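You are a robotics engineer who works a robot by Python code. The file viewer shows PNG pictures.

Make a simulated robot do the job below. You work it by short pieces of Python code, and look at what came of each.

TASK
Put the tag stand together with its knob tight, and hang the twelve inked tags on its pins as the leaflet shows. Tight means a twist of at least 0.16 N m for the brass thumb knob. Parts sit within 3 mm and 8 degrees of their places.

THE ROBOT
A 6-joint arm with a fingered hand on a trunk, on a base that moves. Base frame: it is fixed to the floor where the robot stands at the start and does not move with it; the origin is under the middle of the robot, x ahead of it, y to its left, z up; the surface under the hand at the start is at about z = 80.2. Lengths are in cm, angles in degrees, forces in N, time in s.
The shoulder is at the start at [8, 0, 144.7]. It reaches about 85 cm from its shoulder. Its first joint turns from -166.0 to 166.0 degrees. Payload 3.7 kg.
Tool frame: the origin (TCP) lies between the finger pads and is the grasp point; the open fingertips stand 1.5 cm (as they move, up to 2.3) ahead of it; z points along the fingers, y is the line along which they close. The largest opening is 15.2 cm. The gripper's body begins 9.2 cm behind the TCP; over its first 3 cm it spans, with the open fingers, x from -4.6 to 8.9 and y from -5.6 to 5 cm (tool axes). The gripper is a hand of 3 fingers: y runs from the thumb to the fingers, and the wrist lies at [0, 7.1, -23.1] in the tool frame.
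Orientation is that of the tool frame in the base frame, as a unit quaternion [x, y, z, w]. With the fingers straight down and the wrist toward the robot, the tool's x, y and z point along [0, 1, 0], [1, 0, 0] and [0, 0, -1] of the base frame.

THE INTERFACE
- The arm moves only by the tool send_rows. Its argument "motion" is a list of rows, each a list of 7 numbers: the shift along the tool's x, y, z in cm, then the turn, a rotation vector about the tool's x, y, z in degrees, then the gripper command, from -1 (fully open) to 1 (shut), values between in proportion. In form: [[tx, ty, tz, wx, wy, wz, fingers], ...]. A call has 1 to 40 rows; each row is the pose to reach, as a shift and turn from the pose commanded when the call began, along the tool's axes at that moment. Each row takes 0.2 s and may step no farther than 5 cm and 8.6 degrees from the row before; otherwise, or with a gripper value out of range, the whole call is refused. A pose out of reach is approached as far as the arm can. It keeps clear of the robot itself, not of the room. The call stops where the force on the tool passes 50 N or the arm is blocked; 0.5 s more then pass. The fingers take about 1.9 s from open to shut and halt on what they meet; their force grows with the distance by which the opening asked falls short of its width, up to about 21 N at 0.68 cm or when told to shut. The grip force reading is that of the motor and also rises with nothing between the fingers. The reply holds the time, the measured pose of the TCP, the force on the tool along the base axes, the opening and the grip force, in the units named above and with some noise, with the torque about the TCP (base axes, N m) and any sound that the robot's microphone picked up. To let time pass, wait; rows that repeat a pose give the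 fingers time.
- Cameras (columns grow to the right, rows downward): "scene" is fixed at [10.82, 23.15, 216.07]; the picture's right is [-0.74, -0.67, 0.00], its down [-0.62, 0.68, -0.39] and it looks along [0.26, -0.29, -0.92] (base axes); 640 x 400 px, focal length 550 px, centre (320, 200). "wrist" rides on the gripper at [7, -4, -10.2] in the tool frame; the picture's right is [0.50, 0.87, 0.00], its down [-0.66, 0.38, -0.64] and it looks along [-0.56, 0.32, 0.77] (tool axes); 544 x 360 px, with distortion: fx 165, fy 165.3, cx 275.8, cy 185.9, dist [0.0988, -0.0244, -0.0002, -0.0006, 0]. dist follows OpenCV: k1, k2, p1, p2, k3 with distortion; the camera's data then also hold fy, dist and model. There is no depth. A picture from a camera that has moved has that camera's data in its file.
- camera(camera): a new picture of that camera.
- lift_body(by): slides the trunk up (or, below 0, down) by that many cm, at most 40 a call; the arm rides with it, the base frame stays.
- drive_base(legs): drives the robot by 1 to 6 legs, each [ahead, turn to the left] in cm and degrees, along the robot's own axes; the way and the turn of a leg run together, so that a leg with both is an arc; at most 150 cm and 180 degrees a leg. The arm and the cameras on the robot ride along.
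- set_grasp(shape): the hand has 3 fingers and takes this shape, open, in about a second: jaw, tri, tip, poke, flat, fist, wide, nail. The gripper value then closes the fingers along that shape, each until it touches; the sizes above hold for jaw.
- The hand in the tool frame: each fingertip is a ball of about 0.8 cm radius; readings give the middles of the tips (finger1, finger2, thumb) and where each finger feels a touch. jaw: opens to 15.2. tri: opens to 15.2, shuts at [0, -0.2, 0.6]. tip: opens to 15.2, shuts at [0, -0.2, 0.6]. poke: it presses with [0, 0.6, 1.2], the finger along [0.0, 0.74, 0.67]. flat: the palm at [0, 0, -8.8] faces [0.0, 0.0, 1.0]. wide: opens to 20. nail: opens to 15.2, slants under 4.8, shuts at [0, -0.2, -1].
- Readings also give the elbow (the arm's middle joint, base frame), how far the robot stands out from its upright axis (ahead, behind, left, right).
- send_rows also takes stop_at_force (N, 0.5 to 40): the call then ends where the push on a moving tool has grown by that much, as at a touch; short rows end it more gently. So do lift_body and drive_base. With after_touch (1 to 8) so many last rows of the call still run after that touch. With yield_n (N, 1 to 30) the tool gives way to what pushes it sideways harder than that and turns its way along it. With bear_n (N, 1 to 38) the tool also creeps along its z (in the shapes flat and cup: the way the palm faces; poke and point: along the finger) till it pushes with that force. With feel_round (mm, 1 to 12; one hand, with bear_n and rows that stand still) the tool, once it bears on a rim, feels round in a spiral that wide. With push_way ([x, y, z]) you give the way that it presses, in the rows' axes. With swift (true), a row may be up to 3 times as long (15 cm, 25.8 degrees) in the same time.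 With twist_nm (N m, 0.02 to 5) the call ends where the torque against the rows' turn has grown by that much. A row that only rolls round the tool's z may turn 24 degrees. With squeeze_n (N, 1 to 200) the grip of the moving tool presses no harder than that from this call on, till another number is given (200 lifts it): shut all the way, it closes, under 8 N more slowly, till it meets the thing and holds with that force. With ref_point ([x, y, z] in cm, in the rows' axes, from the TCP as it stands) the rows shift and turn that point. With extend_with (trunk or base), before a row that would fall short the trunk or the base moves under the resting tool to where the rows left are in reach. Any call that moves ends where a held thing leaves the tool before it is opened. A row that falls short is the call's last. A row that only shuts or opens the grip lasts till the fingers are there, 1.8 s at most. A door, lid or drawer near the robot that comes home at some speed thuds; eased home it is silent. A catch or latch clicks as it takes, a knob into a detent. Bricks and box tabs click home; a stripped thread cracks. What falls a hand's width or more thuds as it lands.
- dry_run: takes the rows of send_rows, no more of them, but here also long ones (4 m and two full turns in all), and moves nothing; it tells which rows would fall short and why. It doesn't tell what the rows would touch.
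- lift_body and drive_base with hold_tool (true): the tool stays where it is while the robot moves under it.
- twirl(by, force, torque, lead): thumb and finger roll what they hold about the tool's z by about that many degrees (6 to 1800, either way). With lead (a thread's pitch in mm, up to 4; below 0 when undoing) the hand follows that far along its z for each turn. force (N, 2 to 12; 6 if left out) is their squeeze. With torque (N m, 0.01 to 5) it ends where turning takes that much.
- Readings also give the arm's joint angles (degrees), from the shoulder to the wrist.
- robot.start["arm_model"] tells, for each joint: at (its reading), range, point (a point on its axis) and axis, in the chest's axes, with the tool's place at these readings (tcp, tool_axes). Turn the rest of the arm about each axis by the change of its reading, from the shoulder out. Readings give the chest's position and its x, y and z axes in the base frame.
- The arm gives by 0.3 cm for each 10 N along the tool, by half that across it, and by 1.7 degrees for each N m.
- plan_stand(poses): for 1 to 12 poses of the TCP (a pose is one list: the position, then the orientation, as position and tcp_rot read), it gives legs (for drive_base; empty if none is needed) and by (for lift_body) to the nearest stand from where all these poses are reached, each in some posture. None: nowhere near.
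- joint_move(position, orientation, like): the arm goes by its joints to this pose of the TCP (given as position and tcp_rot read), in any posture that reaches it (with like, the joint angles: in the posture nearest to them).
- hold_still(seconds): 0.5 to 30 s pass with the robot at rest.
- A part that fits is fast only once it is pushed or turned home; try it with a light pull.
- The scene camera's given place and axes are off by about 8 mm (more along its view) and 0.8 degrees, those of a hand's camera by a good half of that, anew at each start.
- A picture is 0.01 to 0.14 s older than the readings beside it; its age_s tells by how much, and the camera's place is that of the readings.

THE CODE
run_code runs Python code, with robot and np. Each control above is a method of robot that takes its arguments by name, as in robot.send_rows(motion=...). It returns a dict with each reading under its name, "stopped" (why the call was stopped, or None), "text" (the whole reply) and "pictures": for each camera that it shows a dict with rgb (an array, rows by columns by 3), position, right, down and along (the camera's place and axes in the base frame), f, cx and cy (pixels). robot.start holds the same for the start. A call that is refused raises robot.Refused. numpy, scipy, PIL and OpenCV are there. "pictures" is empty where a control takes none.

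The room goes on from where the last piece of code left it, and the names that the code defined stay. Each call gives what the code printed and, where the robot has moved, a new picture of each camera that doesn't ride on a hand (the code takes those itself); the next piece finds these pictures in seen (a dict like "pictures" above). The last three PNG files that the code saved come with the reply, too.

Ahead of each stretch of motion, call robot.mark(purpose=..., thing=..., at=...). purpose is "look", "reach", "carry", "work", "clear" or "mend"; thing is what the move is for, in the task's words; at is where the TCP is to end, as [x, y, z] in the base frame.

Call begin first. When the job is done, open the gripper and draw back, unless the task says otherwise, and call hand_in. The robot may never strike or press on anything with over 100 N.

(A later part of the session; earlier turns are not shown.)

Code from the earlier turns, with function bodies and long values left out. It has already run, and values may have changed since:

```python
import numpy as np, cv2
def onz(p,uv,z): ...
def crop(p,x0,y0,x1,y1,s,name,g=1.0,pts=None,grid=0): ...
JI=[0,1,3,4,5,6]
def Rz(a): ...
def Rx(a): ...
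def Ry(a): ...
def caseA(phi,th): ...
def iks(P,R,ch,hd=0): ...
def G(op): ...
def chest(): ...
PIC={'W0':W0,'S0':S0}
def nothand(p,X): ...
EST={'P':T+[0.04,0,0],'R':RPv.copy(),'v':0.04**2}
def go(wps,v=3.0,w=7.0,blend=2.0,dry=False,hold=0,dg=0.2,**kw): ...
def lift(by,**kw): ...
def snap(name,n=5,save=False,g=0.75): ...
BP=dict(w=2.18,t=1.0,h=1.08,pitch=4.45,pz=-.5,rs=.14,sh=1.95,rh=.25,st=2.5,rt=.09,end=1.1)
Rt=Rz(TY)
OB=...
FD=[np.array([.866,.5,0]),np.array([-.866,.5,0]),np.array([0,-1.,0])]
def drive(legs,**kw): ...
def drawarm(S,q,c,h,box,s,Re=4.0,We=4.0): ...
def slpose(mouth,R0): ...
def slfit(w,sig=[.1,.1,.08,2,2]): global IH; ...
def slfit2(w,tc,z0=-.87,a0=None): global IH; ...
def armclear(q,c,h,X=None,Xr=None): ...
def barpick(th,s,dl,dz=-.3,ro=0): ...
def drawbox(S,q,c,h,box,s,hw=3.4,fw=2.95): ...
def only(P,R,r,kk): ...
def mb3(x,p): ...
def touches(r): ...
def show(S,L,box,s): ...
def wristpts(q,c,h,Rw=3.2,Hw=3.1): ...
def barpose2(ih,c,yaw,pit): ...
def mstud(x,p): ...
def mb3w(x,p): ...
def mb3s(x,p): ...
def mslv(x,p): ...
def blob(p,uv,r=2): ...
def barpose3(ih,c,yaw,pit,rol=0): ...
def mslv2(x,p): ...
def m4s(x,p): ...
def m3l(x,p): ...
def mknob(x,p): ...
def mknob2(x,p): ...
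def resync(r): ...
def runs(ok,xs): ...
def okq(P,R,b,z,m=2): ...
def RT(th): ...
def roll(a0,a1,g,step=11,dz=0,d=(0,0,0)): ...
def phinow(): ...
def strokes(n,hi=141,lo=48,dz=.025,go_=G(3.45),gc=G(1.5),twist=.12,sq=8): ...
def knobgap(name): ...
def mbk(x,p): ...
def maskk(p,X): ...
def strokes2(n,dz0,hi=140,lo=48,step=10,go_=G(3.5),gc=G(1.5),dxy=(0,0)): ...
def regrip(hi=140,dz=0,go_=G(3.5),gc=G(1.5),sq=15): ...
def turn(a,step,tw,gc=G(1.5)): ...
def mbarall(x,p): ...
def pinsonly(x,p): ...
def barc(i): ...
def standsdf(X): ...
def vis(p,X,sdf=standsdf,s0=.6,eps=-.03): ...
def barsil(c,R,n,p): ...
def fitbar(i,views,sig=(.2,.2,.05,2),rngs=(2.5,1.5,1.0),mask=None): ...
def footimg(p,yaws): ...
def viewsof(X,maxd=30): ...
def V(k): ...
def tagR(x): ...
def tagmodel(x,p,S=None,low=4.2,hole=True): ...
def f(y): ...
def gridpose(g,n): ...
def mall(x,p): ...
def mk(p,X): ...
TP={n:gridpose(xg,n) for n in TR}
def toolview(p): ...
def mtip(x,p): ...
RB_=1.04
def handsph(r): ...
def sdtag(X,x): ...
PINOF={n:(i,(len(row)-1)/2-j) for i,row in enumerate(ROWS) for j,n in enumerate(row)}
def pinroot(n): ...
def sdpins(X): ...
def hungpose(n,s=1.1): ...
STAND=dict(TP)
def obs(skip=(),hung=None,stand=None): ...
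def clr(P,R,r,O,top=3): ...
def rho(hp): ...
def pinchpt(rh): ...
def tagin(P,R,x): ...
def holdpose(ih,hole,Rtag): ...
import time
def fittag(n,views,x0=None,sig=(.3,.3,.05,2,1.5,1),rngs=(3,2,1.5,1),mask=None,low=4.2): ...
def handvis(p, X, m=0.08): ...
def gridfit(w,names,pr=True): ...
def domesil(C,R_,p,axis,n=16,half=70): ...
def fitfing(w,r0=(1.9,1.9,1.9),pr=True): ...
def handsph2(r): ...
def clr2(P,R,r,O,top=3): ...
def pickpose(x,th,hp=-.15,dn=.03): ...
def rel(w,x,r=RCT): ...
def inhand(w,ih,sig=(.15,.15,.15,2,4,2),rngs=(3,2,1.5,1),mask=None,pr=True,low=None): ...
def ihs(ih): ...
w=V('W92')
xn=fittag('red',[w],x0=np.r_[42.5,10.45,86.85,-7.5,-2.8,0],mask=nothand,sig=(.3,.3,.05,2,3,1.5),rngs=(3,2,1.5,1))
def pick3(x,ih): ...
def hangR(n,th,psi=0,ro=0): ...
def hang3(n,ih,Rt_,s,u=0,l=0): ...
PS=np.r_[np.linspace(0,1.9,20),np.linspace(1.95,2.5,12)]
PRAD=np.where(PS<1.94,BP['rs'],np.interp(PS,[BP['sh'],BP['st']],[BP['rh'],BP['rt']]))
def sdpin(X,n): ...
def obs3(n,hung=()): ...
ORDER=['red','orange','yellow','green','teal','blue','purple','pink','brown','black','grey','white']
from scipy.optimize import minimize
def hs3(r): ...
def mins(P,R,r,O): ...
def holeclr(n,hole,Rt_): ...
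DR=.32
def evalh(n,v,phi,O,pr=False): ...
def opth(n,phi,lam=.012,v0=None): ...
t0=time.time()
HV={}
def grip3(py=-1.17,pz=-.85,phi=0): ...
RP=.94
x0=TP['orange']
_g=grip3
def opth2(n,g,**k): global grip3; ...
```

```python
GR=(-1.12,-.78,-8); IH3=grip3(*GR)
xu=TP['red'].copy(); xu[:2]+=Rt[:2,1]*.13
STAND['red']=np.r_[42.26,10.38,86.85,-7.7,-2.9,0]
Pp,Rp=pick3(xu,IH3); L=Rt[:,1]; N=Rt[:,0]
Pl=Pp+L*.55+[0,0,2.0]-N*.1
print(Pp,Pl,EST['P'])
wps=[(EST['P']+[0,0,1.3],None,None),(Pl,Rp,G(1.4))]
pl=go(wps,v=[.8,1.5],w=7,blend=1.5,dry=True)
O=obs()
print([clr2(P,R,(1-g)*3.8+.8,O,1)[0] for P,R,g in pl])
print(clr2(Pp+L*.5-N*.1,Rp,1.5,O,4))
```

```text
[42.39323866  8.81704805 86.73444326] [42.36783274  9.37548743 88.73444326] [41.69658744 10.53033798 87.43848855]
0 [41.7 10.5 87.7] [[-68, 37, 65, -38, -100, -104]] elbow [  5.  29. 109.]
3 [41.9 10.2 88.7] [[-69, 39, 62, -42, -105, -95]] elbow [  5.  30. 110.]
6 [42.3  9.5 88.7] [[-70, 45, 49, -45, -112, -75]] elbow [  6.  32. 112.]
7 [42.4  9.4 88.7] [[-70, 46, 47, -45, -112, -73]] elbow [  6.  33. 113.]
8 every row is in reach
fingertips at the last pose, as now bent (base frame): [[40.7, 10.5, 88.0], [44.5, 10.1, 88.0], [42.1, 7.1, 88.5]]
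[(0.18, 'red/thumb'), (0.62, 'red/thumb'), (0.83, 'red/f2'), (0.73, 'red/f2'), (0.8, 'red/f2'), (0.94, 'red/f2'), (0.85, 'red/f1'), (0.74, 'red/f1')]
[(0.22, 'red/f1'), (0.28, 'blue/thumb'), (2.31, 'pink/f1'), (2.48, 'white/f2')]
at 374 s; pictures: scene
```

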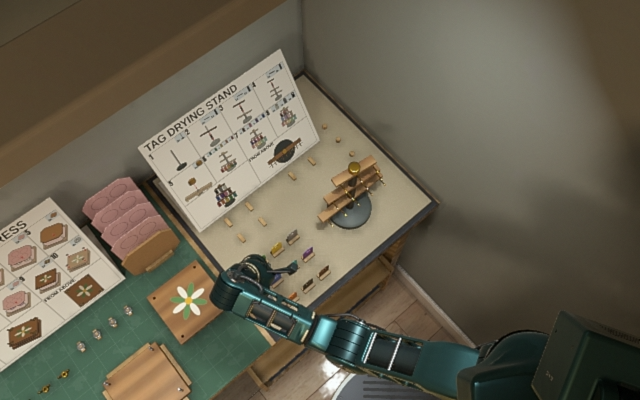

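```python
c,h=chest()
HD={'red':(20,0,15,1.55),'orange':(33,0,-5,1.52),'yellow':(44,5,-2,1.44),'green':(38,4,-3,1.5),'teal':(41,0,-8,1.48),'blue':(20,0,15,1.55),'purple':(38,0,-5,1.5),'pink':(38,0,-5,1.5),'brown':(41,0,-8,1.48),'black':(20,0,15,1.55),'grey':(42,0,0,1.5),'white':(20,0,15,1.55)}
f=lambda P,R,cc:(lambda s:' '.join('%4d'%v for v in s[0][JI]) if s else '      --')([q for q in iks(P,R,cc,h) if q[5]<0])
for cc in([c[0],c[1],134.1],[c[0],c[1],131],[c[0]+4,c[1]-4.7,135],[c[0]+4,c[1]-4.7,138]):
    print(np.round(cc,1))
    for n in ORDER:
        P,R=pick3(TP[n],IH3); v=HD[n]; P2,R2=hang3(n,IH3,hangR(n,*v[:3]),v[3])
        print('%7s'%n,f(P,R,cc),'|',f(P+[0,0,3],R,cc),'|',f(P2,R2,cc))
```

```text
[-11.4   7.4 134.1]
    red  -69   45   43  -44 -108  -70 |  -69   44   51  -46 -113  -75 |  -50   21   87  -65  -96  -84
 orange       -- |       -- |  -32   11  103  -38  -78  -91
 yellow  -56   58   15  -46  -89  -68 |  -56   51   36  -46  -99  -79 |  -23    6  104  -32  -59  -90
  green       -- |       -- |  -17   12   99  -28  -63 -100
   teal  -58   35   62  -48 -107  -85 |  -58   35   68  -50 -111  -90 |   -9   15   94  -19  -58 -104
   blue  -63   39   55  -46 -109  -78 |  -63   39   61  -48 -113  -83 |  -47   27   93  -68 -103  -95
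 purple  -52   32   67  -49 -104  -91 |  -52   33   72  -50 -108  -95 |  -30   14  113  -38  -86  -94
   pink       -- |       -- |  -23   15  111  -34  -83  -98
  brown  -53   21   86  -51 -110  -96 |  -53   22   91  -53 -114 -101 |  -14   16  109  -24  -76 -102
  black  -60   23   82  -50 -114  -90 |       -- |  -45   33   99  -71 -107 -107
   grey  -50   49   34  -47  -92  -79 |  -50   48   44  -47  -98  -85 |  -31   19  120  -45  -93  -97
  white       -- |       -- |  -33   32  100  -64  -99 -111
[-11.4   7.4 131. ]
    red  -69   44   51  -46 -114  -75 |       -- |  -50   22   91  -66  -99  -90
 orange       -- |       -- |  -32   13  108  -37  -84  -95
 yellow  -56   51   36  -46  -99  -79 |  -56   50   45  -48 -104  -85 |  -23    7  109  -31  -65  -94
  green       -- |  -61   56   33  -46 -104  -76 |  -17   13  104  -26  -68 -103
   teal  -58   35   68  -50 -111  -90 |       -- |   -9   16   99  -18  -64 -106
   blue  -63   39   61  -48 -113  -83 |       -- |  -47   29   96  -69 -105 -100
 purple  -52   33   72  -50 -108  -95 |  -52   34   77  -52 -111 -100 |  -30   17  116  -38  -91  -97
   pink       -- |       -- |  -23   18  115  -33  -88 -101
  brown  -53   22   91  -53 -114 -101 |       -- |  -14   19  113  -23  -82 -104
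  black       -- |       -- |  -45   36  100  -72 -108 -112
   grey  -50   48   44  -47  -98  -86 |  -50   47   51  -48 -103  -91 |  -31   23  122  -46  -98 -102
  white       -- |       -- |  -33   35  102  -65 -101 -116
[ -7.4   2.7 135. ]
    red       -- |       -- |  -57   14   94  -67 -103  -83
 orange       -- |       -- |  -38    3  112  -41  -83  -87
 yellow  -61   42   46  -46 -104  -75 |  -61   42   54  -47 -109  -81 |  -28   -3  113  -37  -61  -85
  green  -67   50   30  -43 -102  -66 |  -67   47   42  -45 -108  -73 |  -21    2  110  -30  -65  -97
   teal  -64   29   71  -48 -114  -83 |       -- |  -11    4  106  -20  -60 -103
   blue       -- |       -- |  -54   20  102  -71 -109  -95
 purple  -58   25   77  -49 -111  -89 |  -58   26   82  -51 -114  -94 |  -36    6  123  -42  -91  -91
   pink       -- |       -- |  -28    6  122  -37  -86  -96
  brown       -- |       -- |  -17    6  121  -26  -79 -101
  black       -- |       -- |  -51   27  109  -76 -112 -109
   grey  -56   38   54  -47 -102  -82 |  -56   38   61  -48 -107  -87 |  -37   12  130  -50  -98  -96
  white       -- |       -- |  -38   25  113  -68 -104 -114
[ -7.4   2.7 138. ]
    red  -75   41   41  -41 -109  -61 |       -- |  -57   13   89  -66 -100  -77
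 orange       -- |       -- |  -38    1  107  -42  -78  -83
 yellow  -61   45   35  -44  -97  -69 |  -61   42   46  -46 -104  -75 |  -28   -3  107  -39  -56  -81
  green       -- |  -67   50   30  -43 -102  -66 |  -21    1  105  -32  -59  -94
   teal  -64   29   65  -46 -109  -78 |  -64   29   71  -48 -114  -83 |  -11    3  101  -21  -54 -100
   blue  -70   34   56  -44 -111  -70 |       -- |  -54   18   98  -70 -107  -90
 purple  -58   25   71  -48 -107  -84 |  -58   25   77  -49 -111  -89 |  -36    3  119  -42  -86  -86
   pink       -- |       -- |  -28    4  118  -37  -81  -92
  brown  -60   14   88  -49 -113  -87 |       -- |  -17    4  117  -27  -73  -98
  black       -- |       -- |  -51   24  106  -74 -111 -103
   grey  -56   39   46  -46  -97  -77 |  -56   38   54  -47 -102  -82 |  -37    8  127  -50  -94  -91
  white       -- |       -- |  -38   22  110  -67 -102 -108
at 374 s; pictures: none, as the robot has not moved
```

```python
def pick3(x,ih,tp=0):
    pp=x[:3]+tagR(x)@(ih[1].T@(np.array([0,.505,.6])-ih[0])); R=tagR(x)@Ry(-tp)@ih[1].T
    return pp-R@[0,.505,.6],R
def marg(P,R,s,z):
    q=[q for q in iks(P,R,[s[0]-7.99,s[1],z],0) if q[5]<0]
    if not q: return -9
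    q=q[0]; return min(q[5]+115,(q[3]-25)*.6,(147-q[3])*.6,-q[5]-15)
res=[]
for tp in(0,6):
    PK=[pick3(TP[n],IH3,tp) for n in ORDER]; HG=[hang3(n,IH3,hangR(n,*HD[n][:3]),HD[n][3]) for n in ORDER]
    poses=PK+[(P+[0,0,3],R) for P,R in PK]+HG
    best=[]
    for sx in range(-10,12,3):
        for sy in range(0,36,4):
            for z in range(134,148,2):
                m=99
                for P,R in poses:
                    m=min(m,marg(P,R,(sx,sy),z))
                    if m<-5: break
                best.append((round(m,1),sx,sy,z))
    print(tp,sorted(best)[::-1][:14])
    for sy in range(0,36,4): print('  ',sy,max(b for b in best if b[2]==sy))
print([k for k in OB])
```

```text
0 [(np.float64(12.1), 11, 24, 140), (np.float64(12.1), 11, 20, 144), (np.float64(10.0), 5, 20, 142), (np.float64(9.9), 8, 20, 144), (np.float64(9.8), 11, 24, 138), (np.float64(9.7), 5, 24, 138), (np.float64(9.5), 11, 28, 134), (np.float64(9.5), 8, 24, 138), (np.float64(9.4), 8, 20, 142), (np.float64(9.4), 8, 16, 146), (np.float64(9.3), 11, 20, 142), (np.float64(9.0), 8, 24, 140), (np.float64(8.6), 11, 16, 146), (np.float64(8.2), 2, 20, 140)]
   0 (-9, 11, 0, 146)
   4 (-9, 11, 4, 146)
   8 (np.float64(1.4), 5, 8, 146)
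   12 (np.float64(5.7), 5, 12, 146)
   16 (np.float64(9.4), 8, 16, 146)
   20 (np.float64(12.1), 11, 20, 144)
   24 (np.float64(12.1), 11, 24, 140)
   28 (np.float64(9.5), 11, 28, 134)
   32 (-9, 11, 32, 146)
6 [(np.float64(13.8), 11, 24, 138), (np.float64(13.2), 8, 24, 138), (np.float64(13.1), 11, 20, 144), (np.float64(13.0), 11, 20, 142), (np.float64(13.0), 8, 20, 142), (np.float64(12.3), 5, 20, 142), (np.float64(12.1), 11, 24, 140), (np.float64(11.2), 2, 20, 140), (np.float64(11.0), 11, 16, 146), (np.float64(10.8), 11, 24, 136), (np.float64(10.7), 2, 16, 144), (np.float64(10.5), 11, 28, 134), (np.float64(10.5), 5, 20, 140), (np.float64(10.5), 5, 16, 144)]
   0 (-9, 11, 0, 146)
   4 (-9, 11, 4, 146)
   8 (np.float64(4.3), 2, 8, 146)
   12 (np.float64(8.1), 5, 12, 146)
   16 (np.float64(11.0), 11, 16, 146)
   20 (np.float64(13.1), 11, 20, 144)
   24 (np.float64(13.8), 11, 24, 138)
   28 (np.float64(10.5), 11, 28, 134)
   32 (-9, 11, 32, 146)
['wall', 'table', 'leaflet', 'prop', 'post', 'foot', 'bar5', 'bar4', 'knob', 'pegs', 'tags', 'bar3', 'blocks']
at 374 s; pictures: none, as the robot has not moved
```

```python
b=np.array([-11.3,7.4,-49.5]); bp=[b.copy()]
for a,t in[(0,88),(10.5,6)]:
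    for k in range(6):
        hh=np.radians(b[2]+t/12); b+=[a/6*np.cos(hh),a/6*np.sin(hh),t/6]; bp.append(b.copy())
for b in bp[::2]:
    print(np.round(b,1),[np.round(q[JI]).astype(int).tolist() for q in iks(EST['P']+[0,0,7],EST['R'],[b[0],b[1],141.1],b[2])])
h=b[2]; cc=[b[0],b[1],141.1]; print(b[:2]+7.99*Rz(h)[:2,0])
for n in ORDER:
    P,R=pick3(TP[n],IH3,4); v=HD[n]; P2,R2=hang3(n,IH3,hangR(n,*v[:3]),v[3])
    print('%7s'%n,f(P,R,cc),'|',f(P+[0,0,3],R,cc),'|',f(P2,R2,cc))
S=V('S14'); print(np.round([onz(S,np.array(q)/2.5,z) for q,z in[((690,850),80.2),((1095,505),80.2),((665,972),0),((955,712),0),((530,998),80.2)]],1))
```

```text
[-11.3   7.4 -49.5] [[-68, 37, 65, -38, -100, -103]]
[-11.3   7.4 -20.2] [[-35, 30, 76, -39, -102, -109]]
[-11.3   7.4   9.2] [[-1, 28, 81, -38, -101, -114]]
[-11.3   7.4  38.5] [[33, 30, 77, -37, -97, -117]]
[-8.6  9.6 40.5] [[38, 25, 85, -37, -98, -121]]
[-6.  11.9 42.5] [[43, 21, 92, -36, -98, -125]]
[-3.4 14.4 44.5] [[49, 18, 98, -35, -98, -129]]
[ 2.25941314 19.95468516]
    red   45   17   77  -48  -95  -86 |   45   17   84  -49  -99  -91 |   73   13   83  -58  -65  -88
 orange   53    6   93  -47  -92  -95 |   53    6   99  -48  -97 -100 |   93   15   82  -19  -49 -111
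 yellow   59   30   56  -47  -79  -89 |   59   29   64  -47  -84  -95 |  102   16   74   -2  -31 -123
  green   53   29   57  -48  -84  -85 |   53   28   65  -47  -89  -91 |  104   25   64   -4  -33 -126
   teal   60   17   77  -46  -84  -96 |   60   17   83  -46  -88 -101 |  108   35   45    7  -26 -136
   blue   53   16   78  -47  -90  -91 |   53   17   84  -48  -94  -96 |   74   18   91  -55  -75  -98
 purple   67   19   74  -45  -78 -100 |   67   19   80  -45  -83 -105 |   95   16   94  -17  -58 -110
   pink   44    6   93  -48  -99  -89 |   44    6   99  -49 -103  -94 |  100   21   86  -13  -55 -115
  brown   70    9   89  -44  -79 -106 |   70    9   95  -43  -84 -110 |  106   27   76   -3  -48 -122
  black   62    6   92  -46  -86 -100 |   62    7   98  -46  -90 -105 |   76   24   98  -54  -83 -109
   grey   65   32   51  -47  -73  -92 |   65   31   60  -46  -78  -98 |   95   18  104  -21  -66 -108
  white   46   30   57  -48  -89  -81 |   46   29   65  -48  -94  -86 |   87   29   88  -47  -73 -111
[[ 32.1  15.5  80.2]
 [ 24.6 -40.3  80.2]
 [ 35.3  26.2   0. ]
 [ 28.  -33.7   0. ]
 [ 34.   35.5  80.2]]
at 374 s; pictures: none, as the robot has not moved
```

```python
robot.mark(purpose='mend',thing='red tag',at=[float(v) for v in Pp])
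r=lift(6)
r=drive([[0,88],[10.5,6]],hold_tool=True)
print(r['stands out'])
w=snap('W93',5,True)
g=gridfit(w,['blue','green','yellow','teal','orange','pink','white','grey','purple','black'])
xn=fittag('red',[w],x0=STAND['red'],mask=handvis,sig=(.3,.3,.05,2,3,1.5))
```

```text
stopped the held thing left the tool; the commanded pose is now the measured one | P [41.63 10.54 89.52] inn [-0.06  0.01 -3.93] [ 0.12 -0.01 -0.09] F [0.3, 0.1, -0.4] M [-0.03, 0.01, -0.01] op 3.16 gf 0.0 q [-68, 37, 66, -38, -100, -104] chest [-11.14, 7.44, 135.87]
   fingertips: [[1.99, 1.23, 0.54], [-1.99, 1.15, 0.64], [-0.04, -2.23, 0.59]] | stopped: the held thing left the tool; the commanded pose is now the measured one
[-3.39, 14.27, 45.0]
stopped None | P [41.59 10.28 89.49] inn [0. 0. 0.] [0. 0. 0.] F [0.6, 0.4, -0.1] M [0.01, -0.01, 0.03] op 3.16 gf 0.3 q [50, 18, 98, -34, -98, -130] chest [-3.62, 14.1, 135.98]
   fingertips: [[1.99, 1.23, 0.54], [-1.99, 1.15, 0.64], [-0.04, -2.23, 0.59]]
[38.9, 26.8, 30.4, 41.6]
fit [ 0.094  0.039 -0.039] n [334] med 0.25 inl 0.78
fit [42.735 10.429 86.831 -9.289  0.742  1.475] n [55] med 0.17 inl 0.84
at 391 s; pictures: scene, W93.png
```

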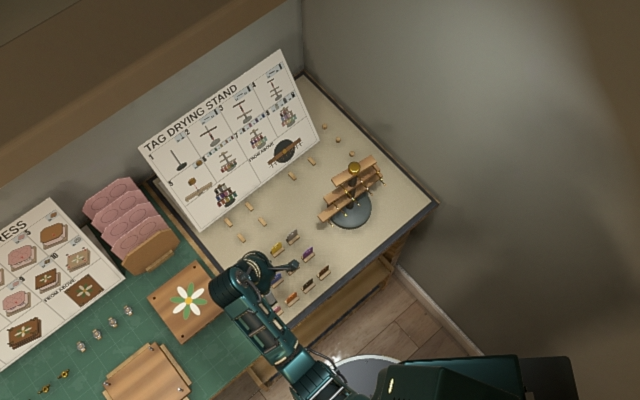

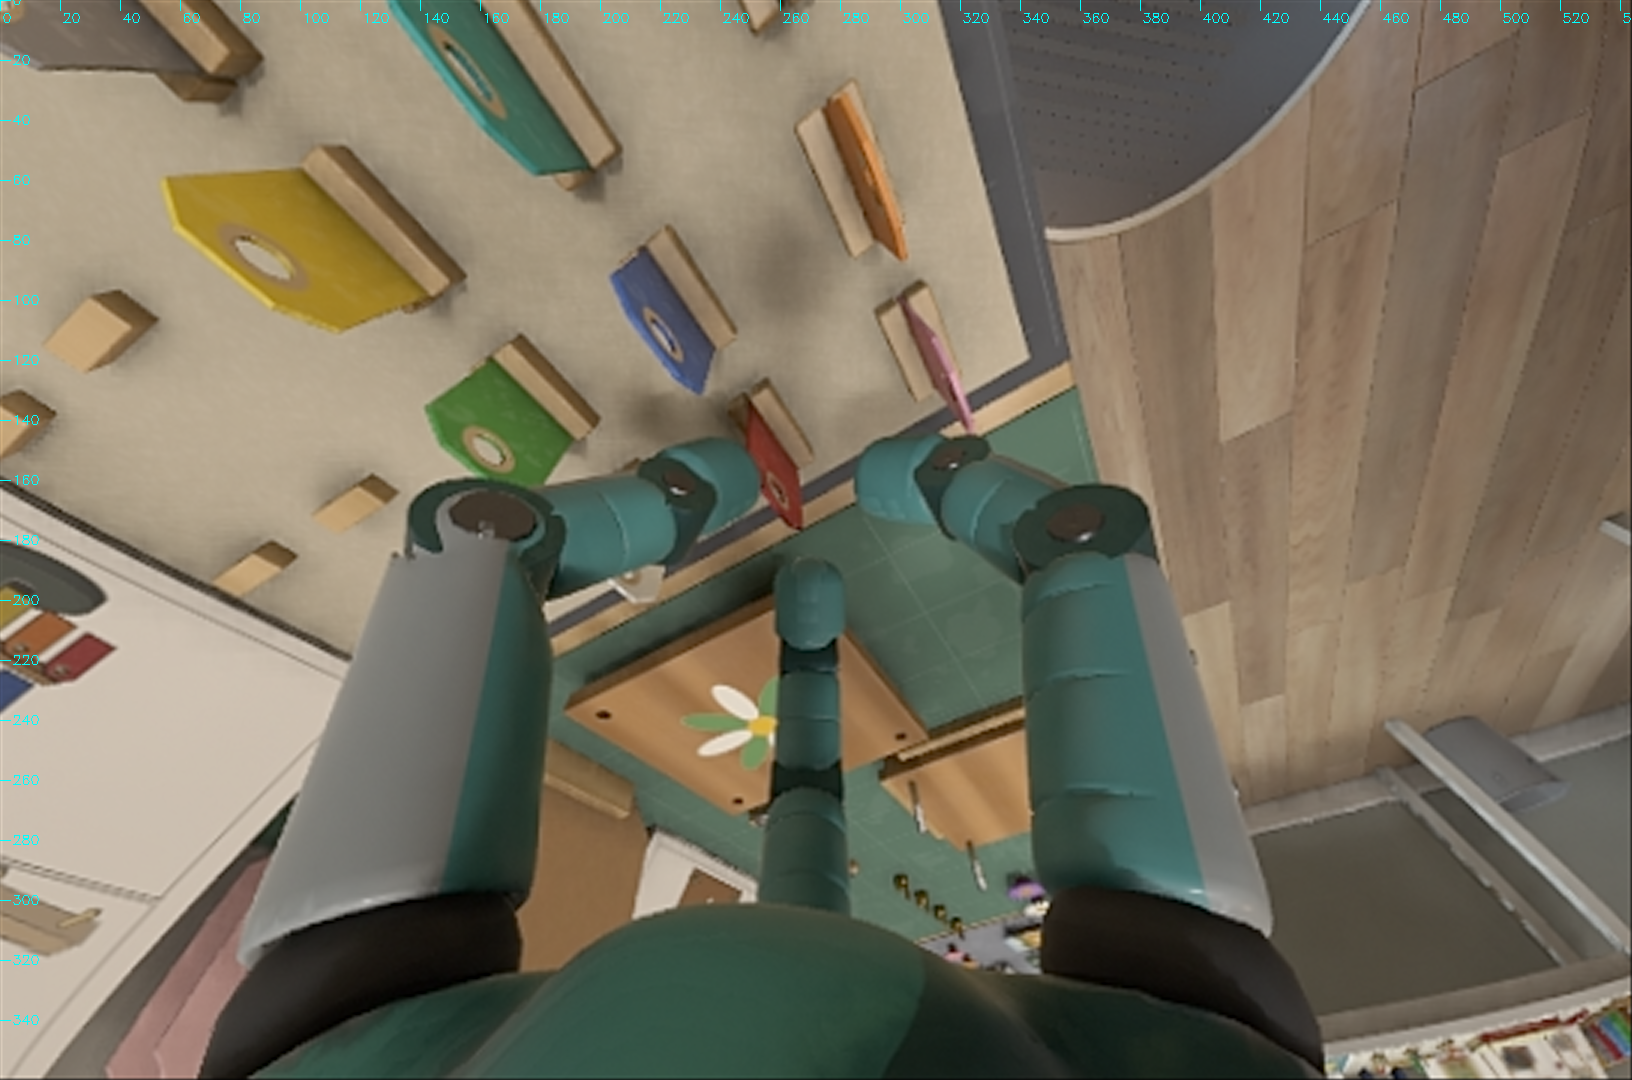

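```python
c,h=chest(); print(c,h)
for n in ORDER:
    P,R=pick3(TP[n],IH3,2); v=HD[n]; P2,R2=hang3(n,IH3,hangR(n,*v[:3]),v[3])
    print('%7s'%n,f(P,R,c),'|',f(P+[0,0,3],R,c),'|',f(P2,R2,c))
xu=np.r_[xn[0]-.02,xn[1]-.02,86.83,-7.66,0,0]; STAND['red']=xu
Pp,Rp=pick3(xu,IH3,0); Pl=Pp+L*.55+[0,0,2.0]
r=go([(Pl,Rp,G(1.4))],v=1.5,w=7,blend=1.5,squeeze_n=3.0)
w=snap('W94',5,True)
g=gridfit(w,['blue','green','yellow','teal','orange','pink','white','grey','purple','black'])
xn=fittag('red',[w],x0=STAND['red'],mask=handvis,sig=(.3,.3,.05,1,2,1))
crop(w,200,110,360,250,9,'c.png',g=.7,pts=tagmodel(xn,w)[0])
```

```text
[ -3.62  14.1  135.98] 44.813633392548496
    red   45   19   85  -49 -103  -95 |   45   20   90  -51 -107 -100 |   73   14   93  -55  -72  -98
 orange   53    8  101  -49 -101 -104 |   53   10  106  -50 -105 -109 |   93   16   92  -17  -59 -115
 yellow   59   31   65  -47  -88  -98 |   59   31   71  -47  -92 -103 |  102   16   85   -2  -42 -123
  green   53   30   67  -48  -93  -94 |   53   31   73  -48  -97  -99 |  104   24   76   -3  -45 -127
   teal   60   19   85  -47  -93 -105 |   60   20   90  -47  -97 -109 |  108   32   61    5  -40 -132
   blue   53   19   86  -48  -98 -100 |   53   20   91  -49 -102 -105 |   74   21   98  -54  -82 -106
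 purple   67   21   82  -45  -87 -109 |   67   22   87  -45  -91 -113 |   95   19  102  -16  -68 -113
   pink   44    9  100  -50 -107  -98 |   44   10  105  -52 -111 -104 |  100   23   94  -12  -64 -117
  brown   70   11   97  -44  -89 -114 |   70   12  102  -44  -93 -118 |  106   28   84   -3  -58 -123
  black   62    9  100  -47  -95 -109 |   62   10  105  -47  -99 -114 |   76   28  103  -53  -89 -116
   grey   65   33   62  -46  -82 -101 |   65   33   68  -45  -87 -106 |   95   22  109  -21  -75 -111
  white   46   31   66  -48  -97  -90 |   46   31   72  -49 -102  -95 |   87   33   94  -46  -79 -118
stopped None | P [42.58  9.4  88.77] inn [-0.01 -0.05  0.1 ] [ 0.03 -0.01  0.2 ] F [-0.2, 0.0, -0.4] M [0.01, -0.01, -0.01] op 1.67 gf 0.1 q [45, 22, 87, -51, -108, -100] chest [-3.65, 14.07, 135.98]
   fingertips: [[1.12, 0.74, 0.43], [-1.17, 0.59, 0.48], [-0.04, -1.4, 0.56]]
fit [ 0.077  0.012 -0.03 ] n [443] med 0.25 inl 0.76
fit [42.723 10.45  86.83  -7.738  0.268  0.028] n [17] med 0.09 inl 1.0
at 392 s; pictures: scene, W94.png, c.png
```

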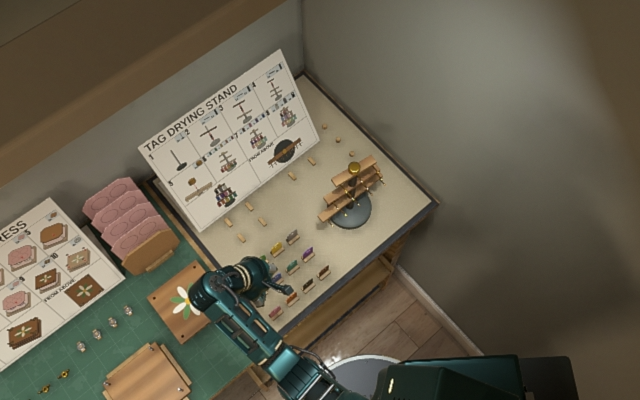

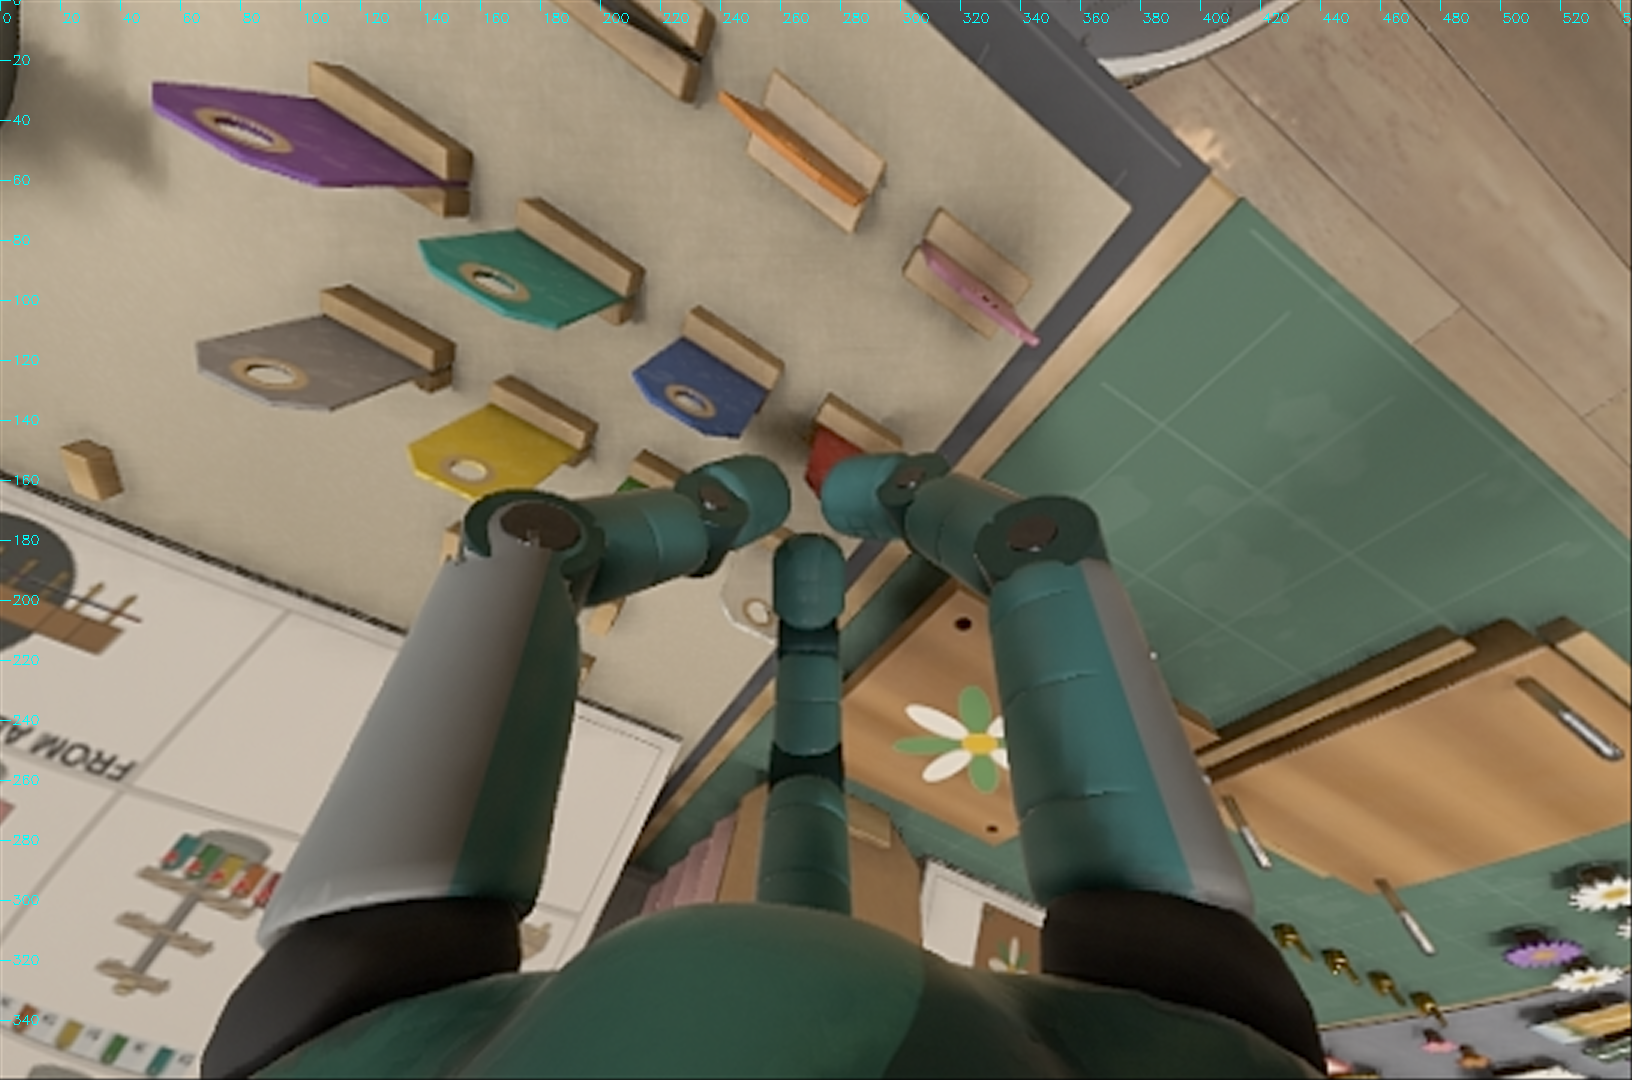

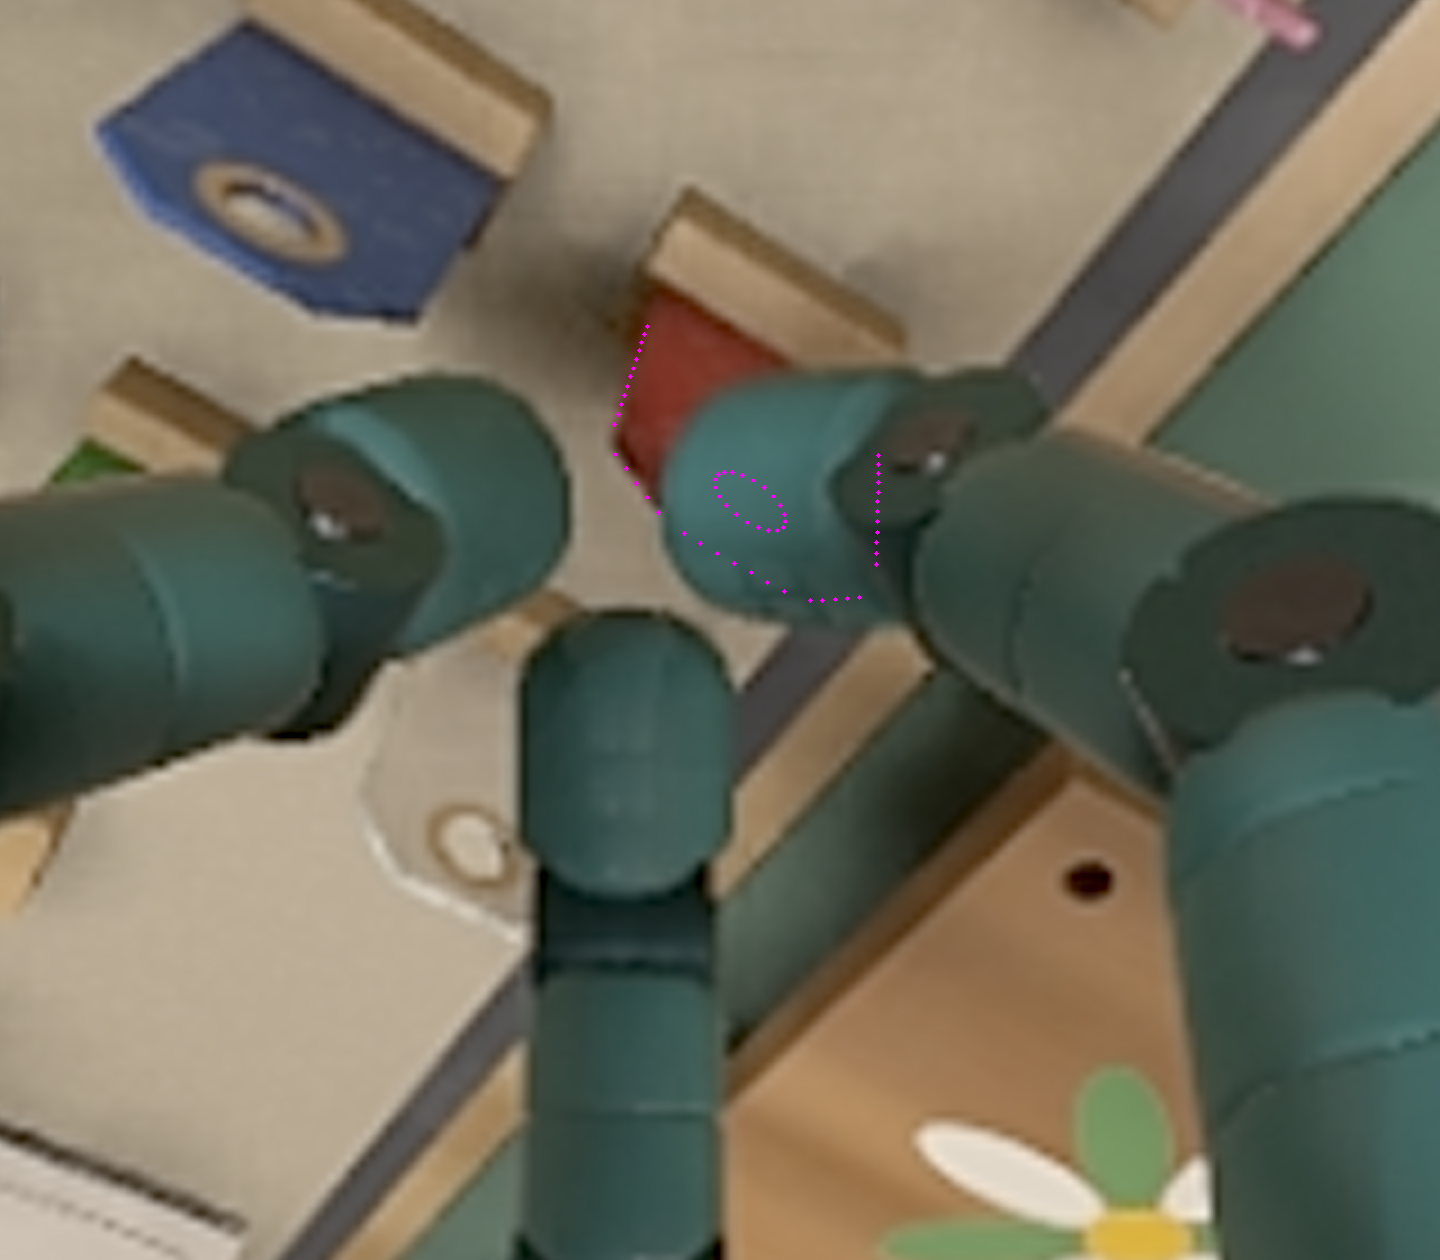

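```python
print(r['text'])
rf=fitfing(w,[1.35]*3)
for k in sorted(PIC,key=lambda s:int(s[1:]) if s[1:].isdigit() else -1):
    p=PIC[k]
    if 'tips' in p:
        t=p['tips']; rr_=np.hypot(t[:,0],t[:,1])
        if rr_.min()<2.4: print(k,np.round(rr_,2),t[:,2])
tv=toolview(w); pts=np.vstack([domesil(np.array(FD[i])*(rf[i]+.36)+[0,0,.62],RB_,tv,-np.array(FD[i])*.58+[0,0,.81],30,100)[0] for i in range(3)])
crop(tv,220,135,320,225,14,'c.png',g=.6,pts=pts)
```

```text
time_s: 392.5
position: [42.49, 9.47, 88.78]
tcp_rot: [0.065, 0.995, -0.07, -0.004]
contact_force: [-0.2, 0.0, -0.4]
moment: [0.01, -0.01, -0.01]
opening: 1.67
grasp_force: 0.1
shape: tip
fingertips: [[1.12, 0.74, 0.43], [-1.17, 0.59, 0.48], [-0.04, -1.4, 0.56]]
joint angles: [45.2, 21.7, 0.0, 87.0, -50.6, -107.6, -99.7]
elbow: [18.25, 19.31, 105.87]
joints allow a turn about the tool's z of: [10.0, -70.0]
trunk travel left (down, up): [-72.0, 12.0]
robot x, y, heading: [-3.39, 14.28, 45.0]
stands out: [43.7, 26.8, 30.4, 40.3]
chest position: [-3.65, 14.07, 135.98]
chest axes: [[0.7095, 0.7047, 0.0], [-0.7047, 0.7095, 0.0001], [0.0001, 0.0, 1.0]]
finger r [1.2  1.28 1.26]
W5 [1.8  1.56 2.02] [0.4 0.3 0.4]
W6 [1.8  1.64 2.1 ] [0.4  0.4  0.45]
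W7 [1.79 1.49 2.14] [0.51 0.41 0.59]
W8 [1.79 1.49 2.14] [0.51 0.41 0.59]
W9 [1.79 1.49 2.14] [0.51 0.41 0.59]
W10 [1.71 1.49 2.14] [0.37 0.41 0.59]
W11 [1.71 1.49 1.9 ] [0.37 0.41 0.52]
W14 [2.47 1.55 1.8 ] [0.49 0.22 0.2 ]
W15 [2.49 1.35 1.67] [0.48 0.   0.2 ]
W17 [2.36 2.12 2.15] [0.54 0.44 0.53]
W18 [2.28 2.35 2.1 ] [0.44 0.52 0.48]
W19 [2.28 2.35 2.13] [0.44 0.52 0.51]
W20 [2.28 2.35 2.13] [0.44 0.52 0.51]
W21 [2.28 2.39 2.13] [0.44 0.44 0.51]
W24 [1.96 1.55 1.97] [0.45 0.44 0.69]
W25 [1.97 1.38 1.89] [0.59 0.43 0.56]
W26 [1.97 1.52 1.88] [0.59 0.39 0.58]
W27 [1.97 1.88 2.  ] [0.59 0.61 0.56]
W28 [1.83 1.37 2.  ] [0.61 0.46 0.56]
W30 [2.45 1.92 2.11] [0.42 0.45 0.45]
W31 [2.45 1.92 2.11] [0.42 0.45 0.45]
W32 [2.45 1.92 2.11] [0.42 0.45 0.45]
W33 [2.45 1.92 2.11] [0.42 0.45 0.45]
W40 [1.76 1.68 1.55] [0.61 0.61 0.62]
W41 [1.76 1.68 1.55] [0.61 0.61 0.62]
W42 [1.76 1.68 1.55] [0.61 0.61 0.62]
W43 [1.76 1.68 1.55] [0.61 0.61 0.62]
W44 [1.76 1.68 1.55] [0.61 0.61 0.62]
W45 [1.76 1.76 1.55] [0.61 0.65 0.62]
W52 [2.   0.59 1.72] [0.63 0.06 0.49]
W53 [2.06 1.34 2.01] [0.58 0.37 0.66]
W54 [2.06 1.34 2.01] [0.58 0.37 0.66]
W55 [2.06 1.39 2.01] [0.58 0.45 0.66]
W56 [2.06 1.34 2.01] [0.58 0.41 0.66]
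W57 [2.06 1.34 2.01] [0.58 0.41 0.66]
W58 [2.06 1.34 2.01] [0.58 0.41 0.66]
W59 [2.11 1.34 2.01] [0.56 0.41 0.66]
W62 [2.03 2.07 1.98] [0.59 0.49 0.53]
W63 [1.96 2.03 2.02] [0.65 0.61 0.68]
W64 [1.96 1.98 2.02] [0.65 0.61 0.68]
W65 [1.96 1.91 1.87] [0.65 0.48 0.6 ]
W66 [1.96 1.91 1.87] [0.65 0.48 0.6 ]
W67 [1.96 1.91 1.9 ] [0.65 0.48 0.5 ]
W70 [2.54 2.4  2.5 ] [0.74 0.53 0.57]
W73 [2.38 2.53 2.51] [0.6  0.62 0.59]
W75 [2.3  2.52 2.51] [0.6  0.54 0.59]
W76 [1.99 1.78 1.84] [0.62 0.45 0.6 ]
W78 [1.88 1.94 2.04] [0.55 0.64 0.59]
W79 [1.88 1.88 2.04] [0.55 0.46 0.5 ]
W80 [1.88 1.88 2.04] [0.55 0.46 0.5 ]
W81 [1.88 1.88 2.04] [0.55 0.46 0.5 ]
W87 [1.74 1.58 1.89] [0.44 0.39 0.57]
W88 [1.74 1.58 1.89] [0.44 0.39 0.57]
W90 [2.11 2.51 2.66] [0.43 0.48 0.55]
W91 [2.11 2.51 2.66] [0.43 0.48 0.55]
W92 [2.07 2.12 2.28] [0.54 0.64 0.62]
W93 [2.34 2.3  2.23] [0.54 0.64 0.59]
W94 [1.34 1.31 1.4 ] [0.43 0.48 0.56]
at 392 s; pictures: c.png
```

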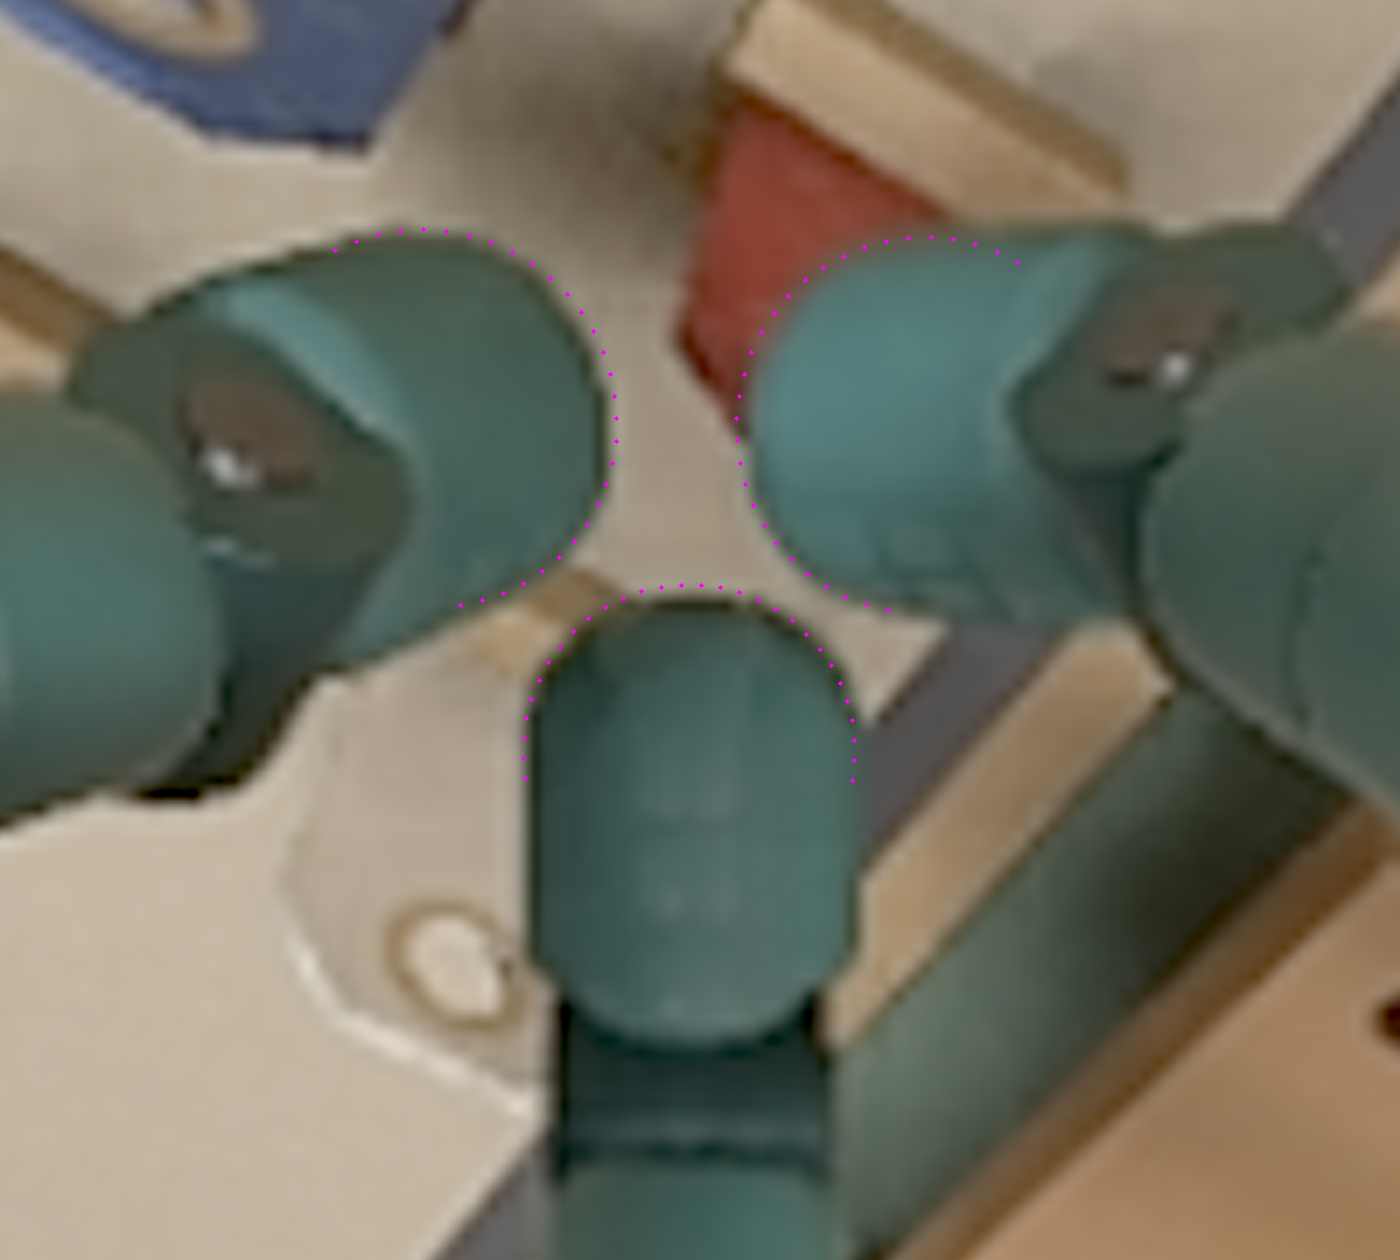

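```python
PT=np.array([0,.5,.52])
def grip3(py=-1.12,pz=-.78,phi=-8):
    R=Rx(phi)@caseA(90,0); P=np.array([0,py,pz])-R@PT; return (-R.T@P,R.T)
def pick3(x,ih,tp=0):
    pp=x[:3]+tagR(x)@(ih[1].T@(PT-ih[0])); R=tagR(x)@Ry(-tp)@ih[1].T
    return pp-R@PT,R
IH3=grip3(-1.1,-.8,-8)
xu=np.r_[42.72,10.425,86.82,-7.66,0,0]; STAND['red']=xu
Pp,Rp=pick3(xu,IH3); print(Pp,clr2(Pp+L*.25,Rp,1.35,obs()))
r=go([(Pp+L*.4+[0,0,.7],Rp,None),(Pp+L*.22,Rp,None)],v=[.9,.6],blend=1,stop_at_force=3)
r=go([(Pp,Rp,G(1.0)),(None,None,G(.4))],v=.22,dg=.05,blend=0,hold=2,squeeze_n=3.0)
w=snap('W95',5)
g=gridfit(w,['blue','green','yellow','teal','orange','pink','white','grey','purple','black'])
xn=fittag('red',[w],x0=xu,mask=nothand,sig=(.1,.2,.1,1,1,2))
crop(w,220,130,330,230,12,'c.png',g=.6,pts=tagmodel(xn,w)[0])
```

```text
[42.51702421  8.91582437 86.60452595] [(0.2, 'blue/thumb'), (0.29, 'red/f1'), (2.32, 'white/f2')]
stopped None | P [42.56  9.09 86.61] inn [ 0.02 -0.11  0.02] [-0.01  0.03  0.18] F [0.4, 0.6, -0.1] M [0.0, -0.01, 0.0] op 1.38 gf 0.0 q [46, 21, 83, -50, -104, -97] chest [-3.64, 14.06, 135.98]
   fingertips: [[1.22, 0.77, 0.62], [-1.36, 0.65, 0.69], [-0.07, -1.47, 0.63]]
stopped None | P [42.49  8.93 86.6 ] inn [-0.1   0.04 -0.02] [-0.01  0.    0.18] F [-0.3, 0.0, 0.0] M [-0.02, 0.04, 0.03] op 0.74 gf 3.0 q [46, 21, 84, -50, -104, -97] chest [-3.65, 14.07, 135.98]
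   mean force: [0.33, -0.05, -0.17] | fingertips: [[0.77, 0.5, 0.52], [-0.85, 0.44, 0.46], [-0.08, -0.86, 0.53]] | touch: [[0.06, 0.34, 0.54], [-0.14, 0.36, 0.49], -]
fit [0.12  0.002 0.043] n [421] med 0.26 inl 0.73
fit [42.732 10.292 86.806 -7.206 -0.088 -0.813] n [18] med 0.25 inl 0.67
at 396 s; pictures: scene, c.png
```

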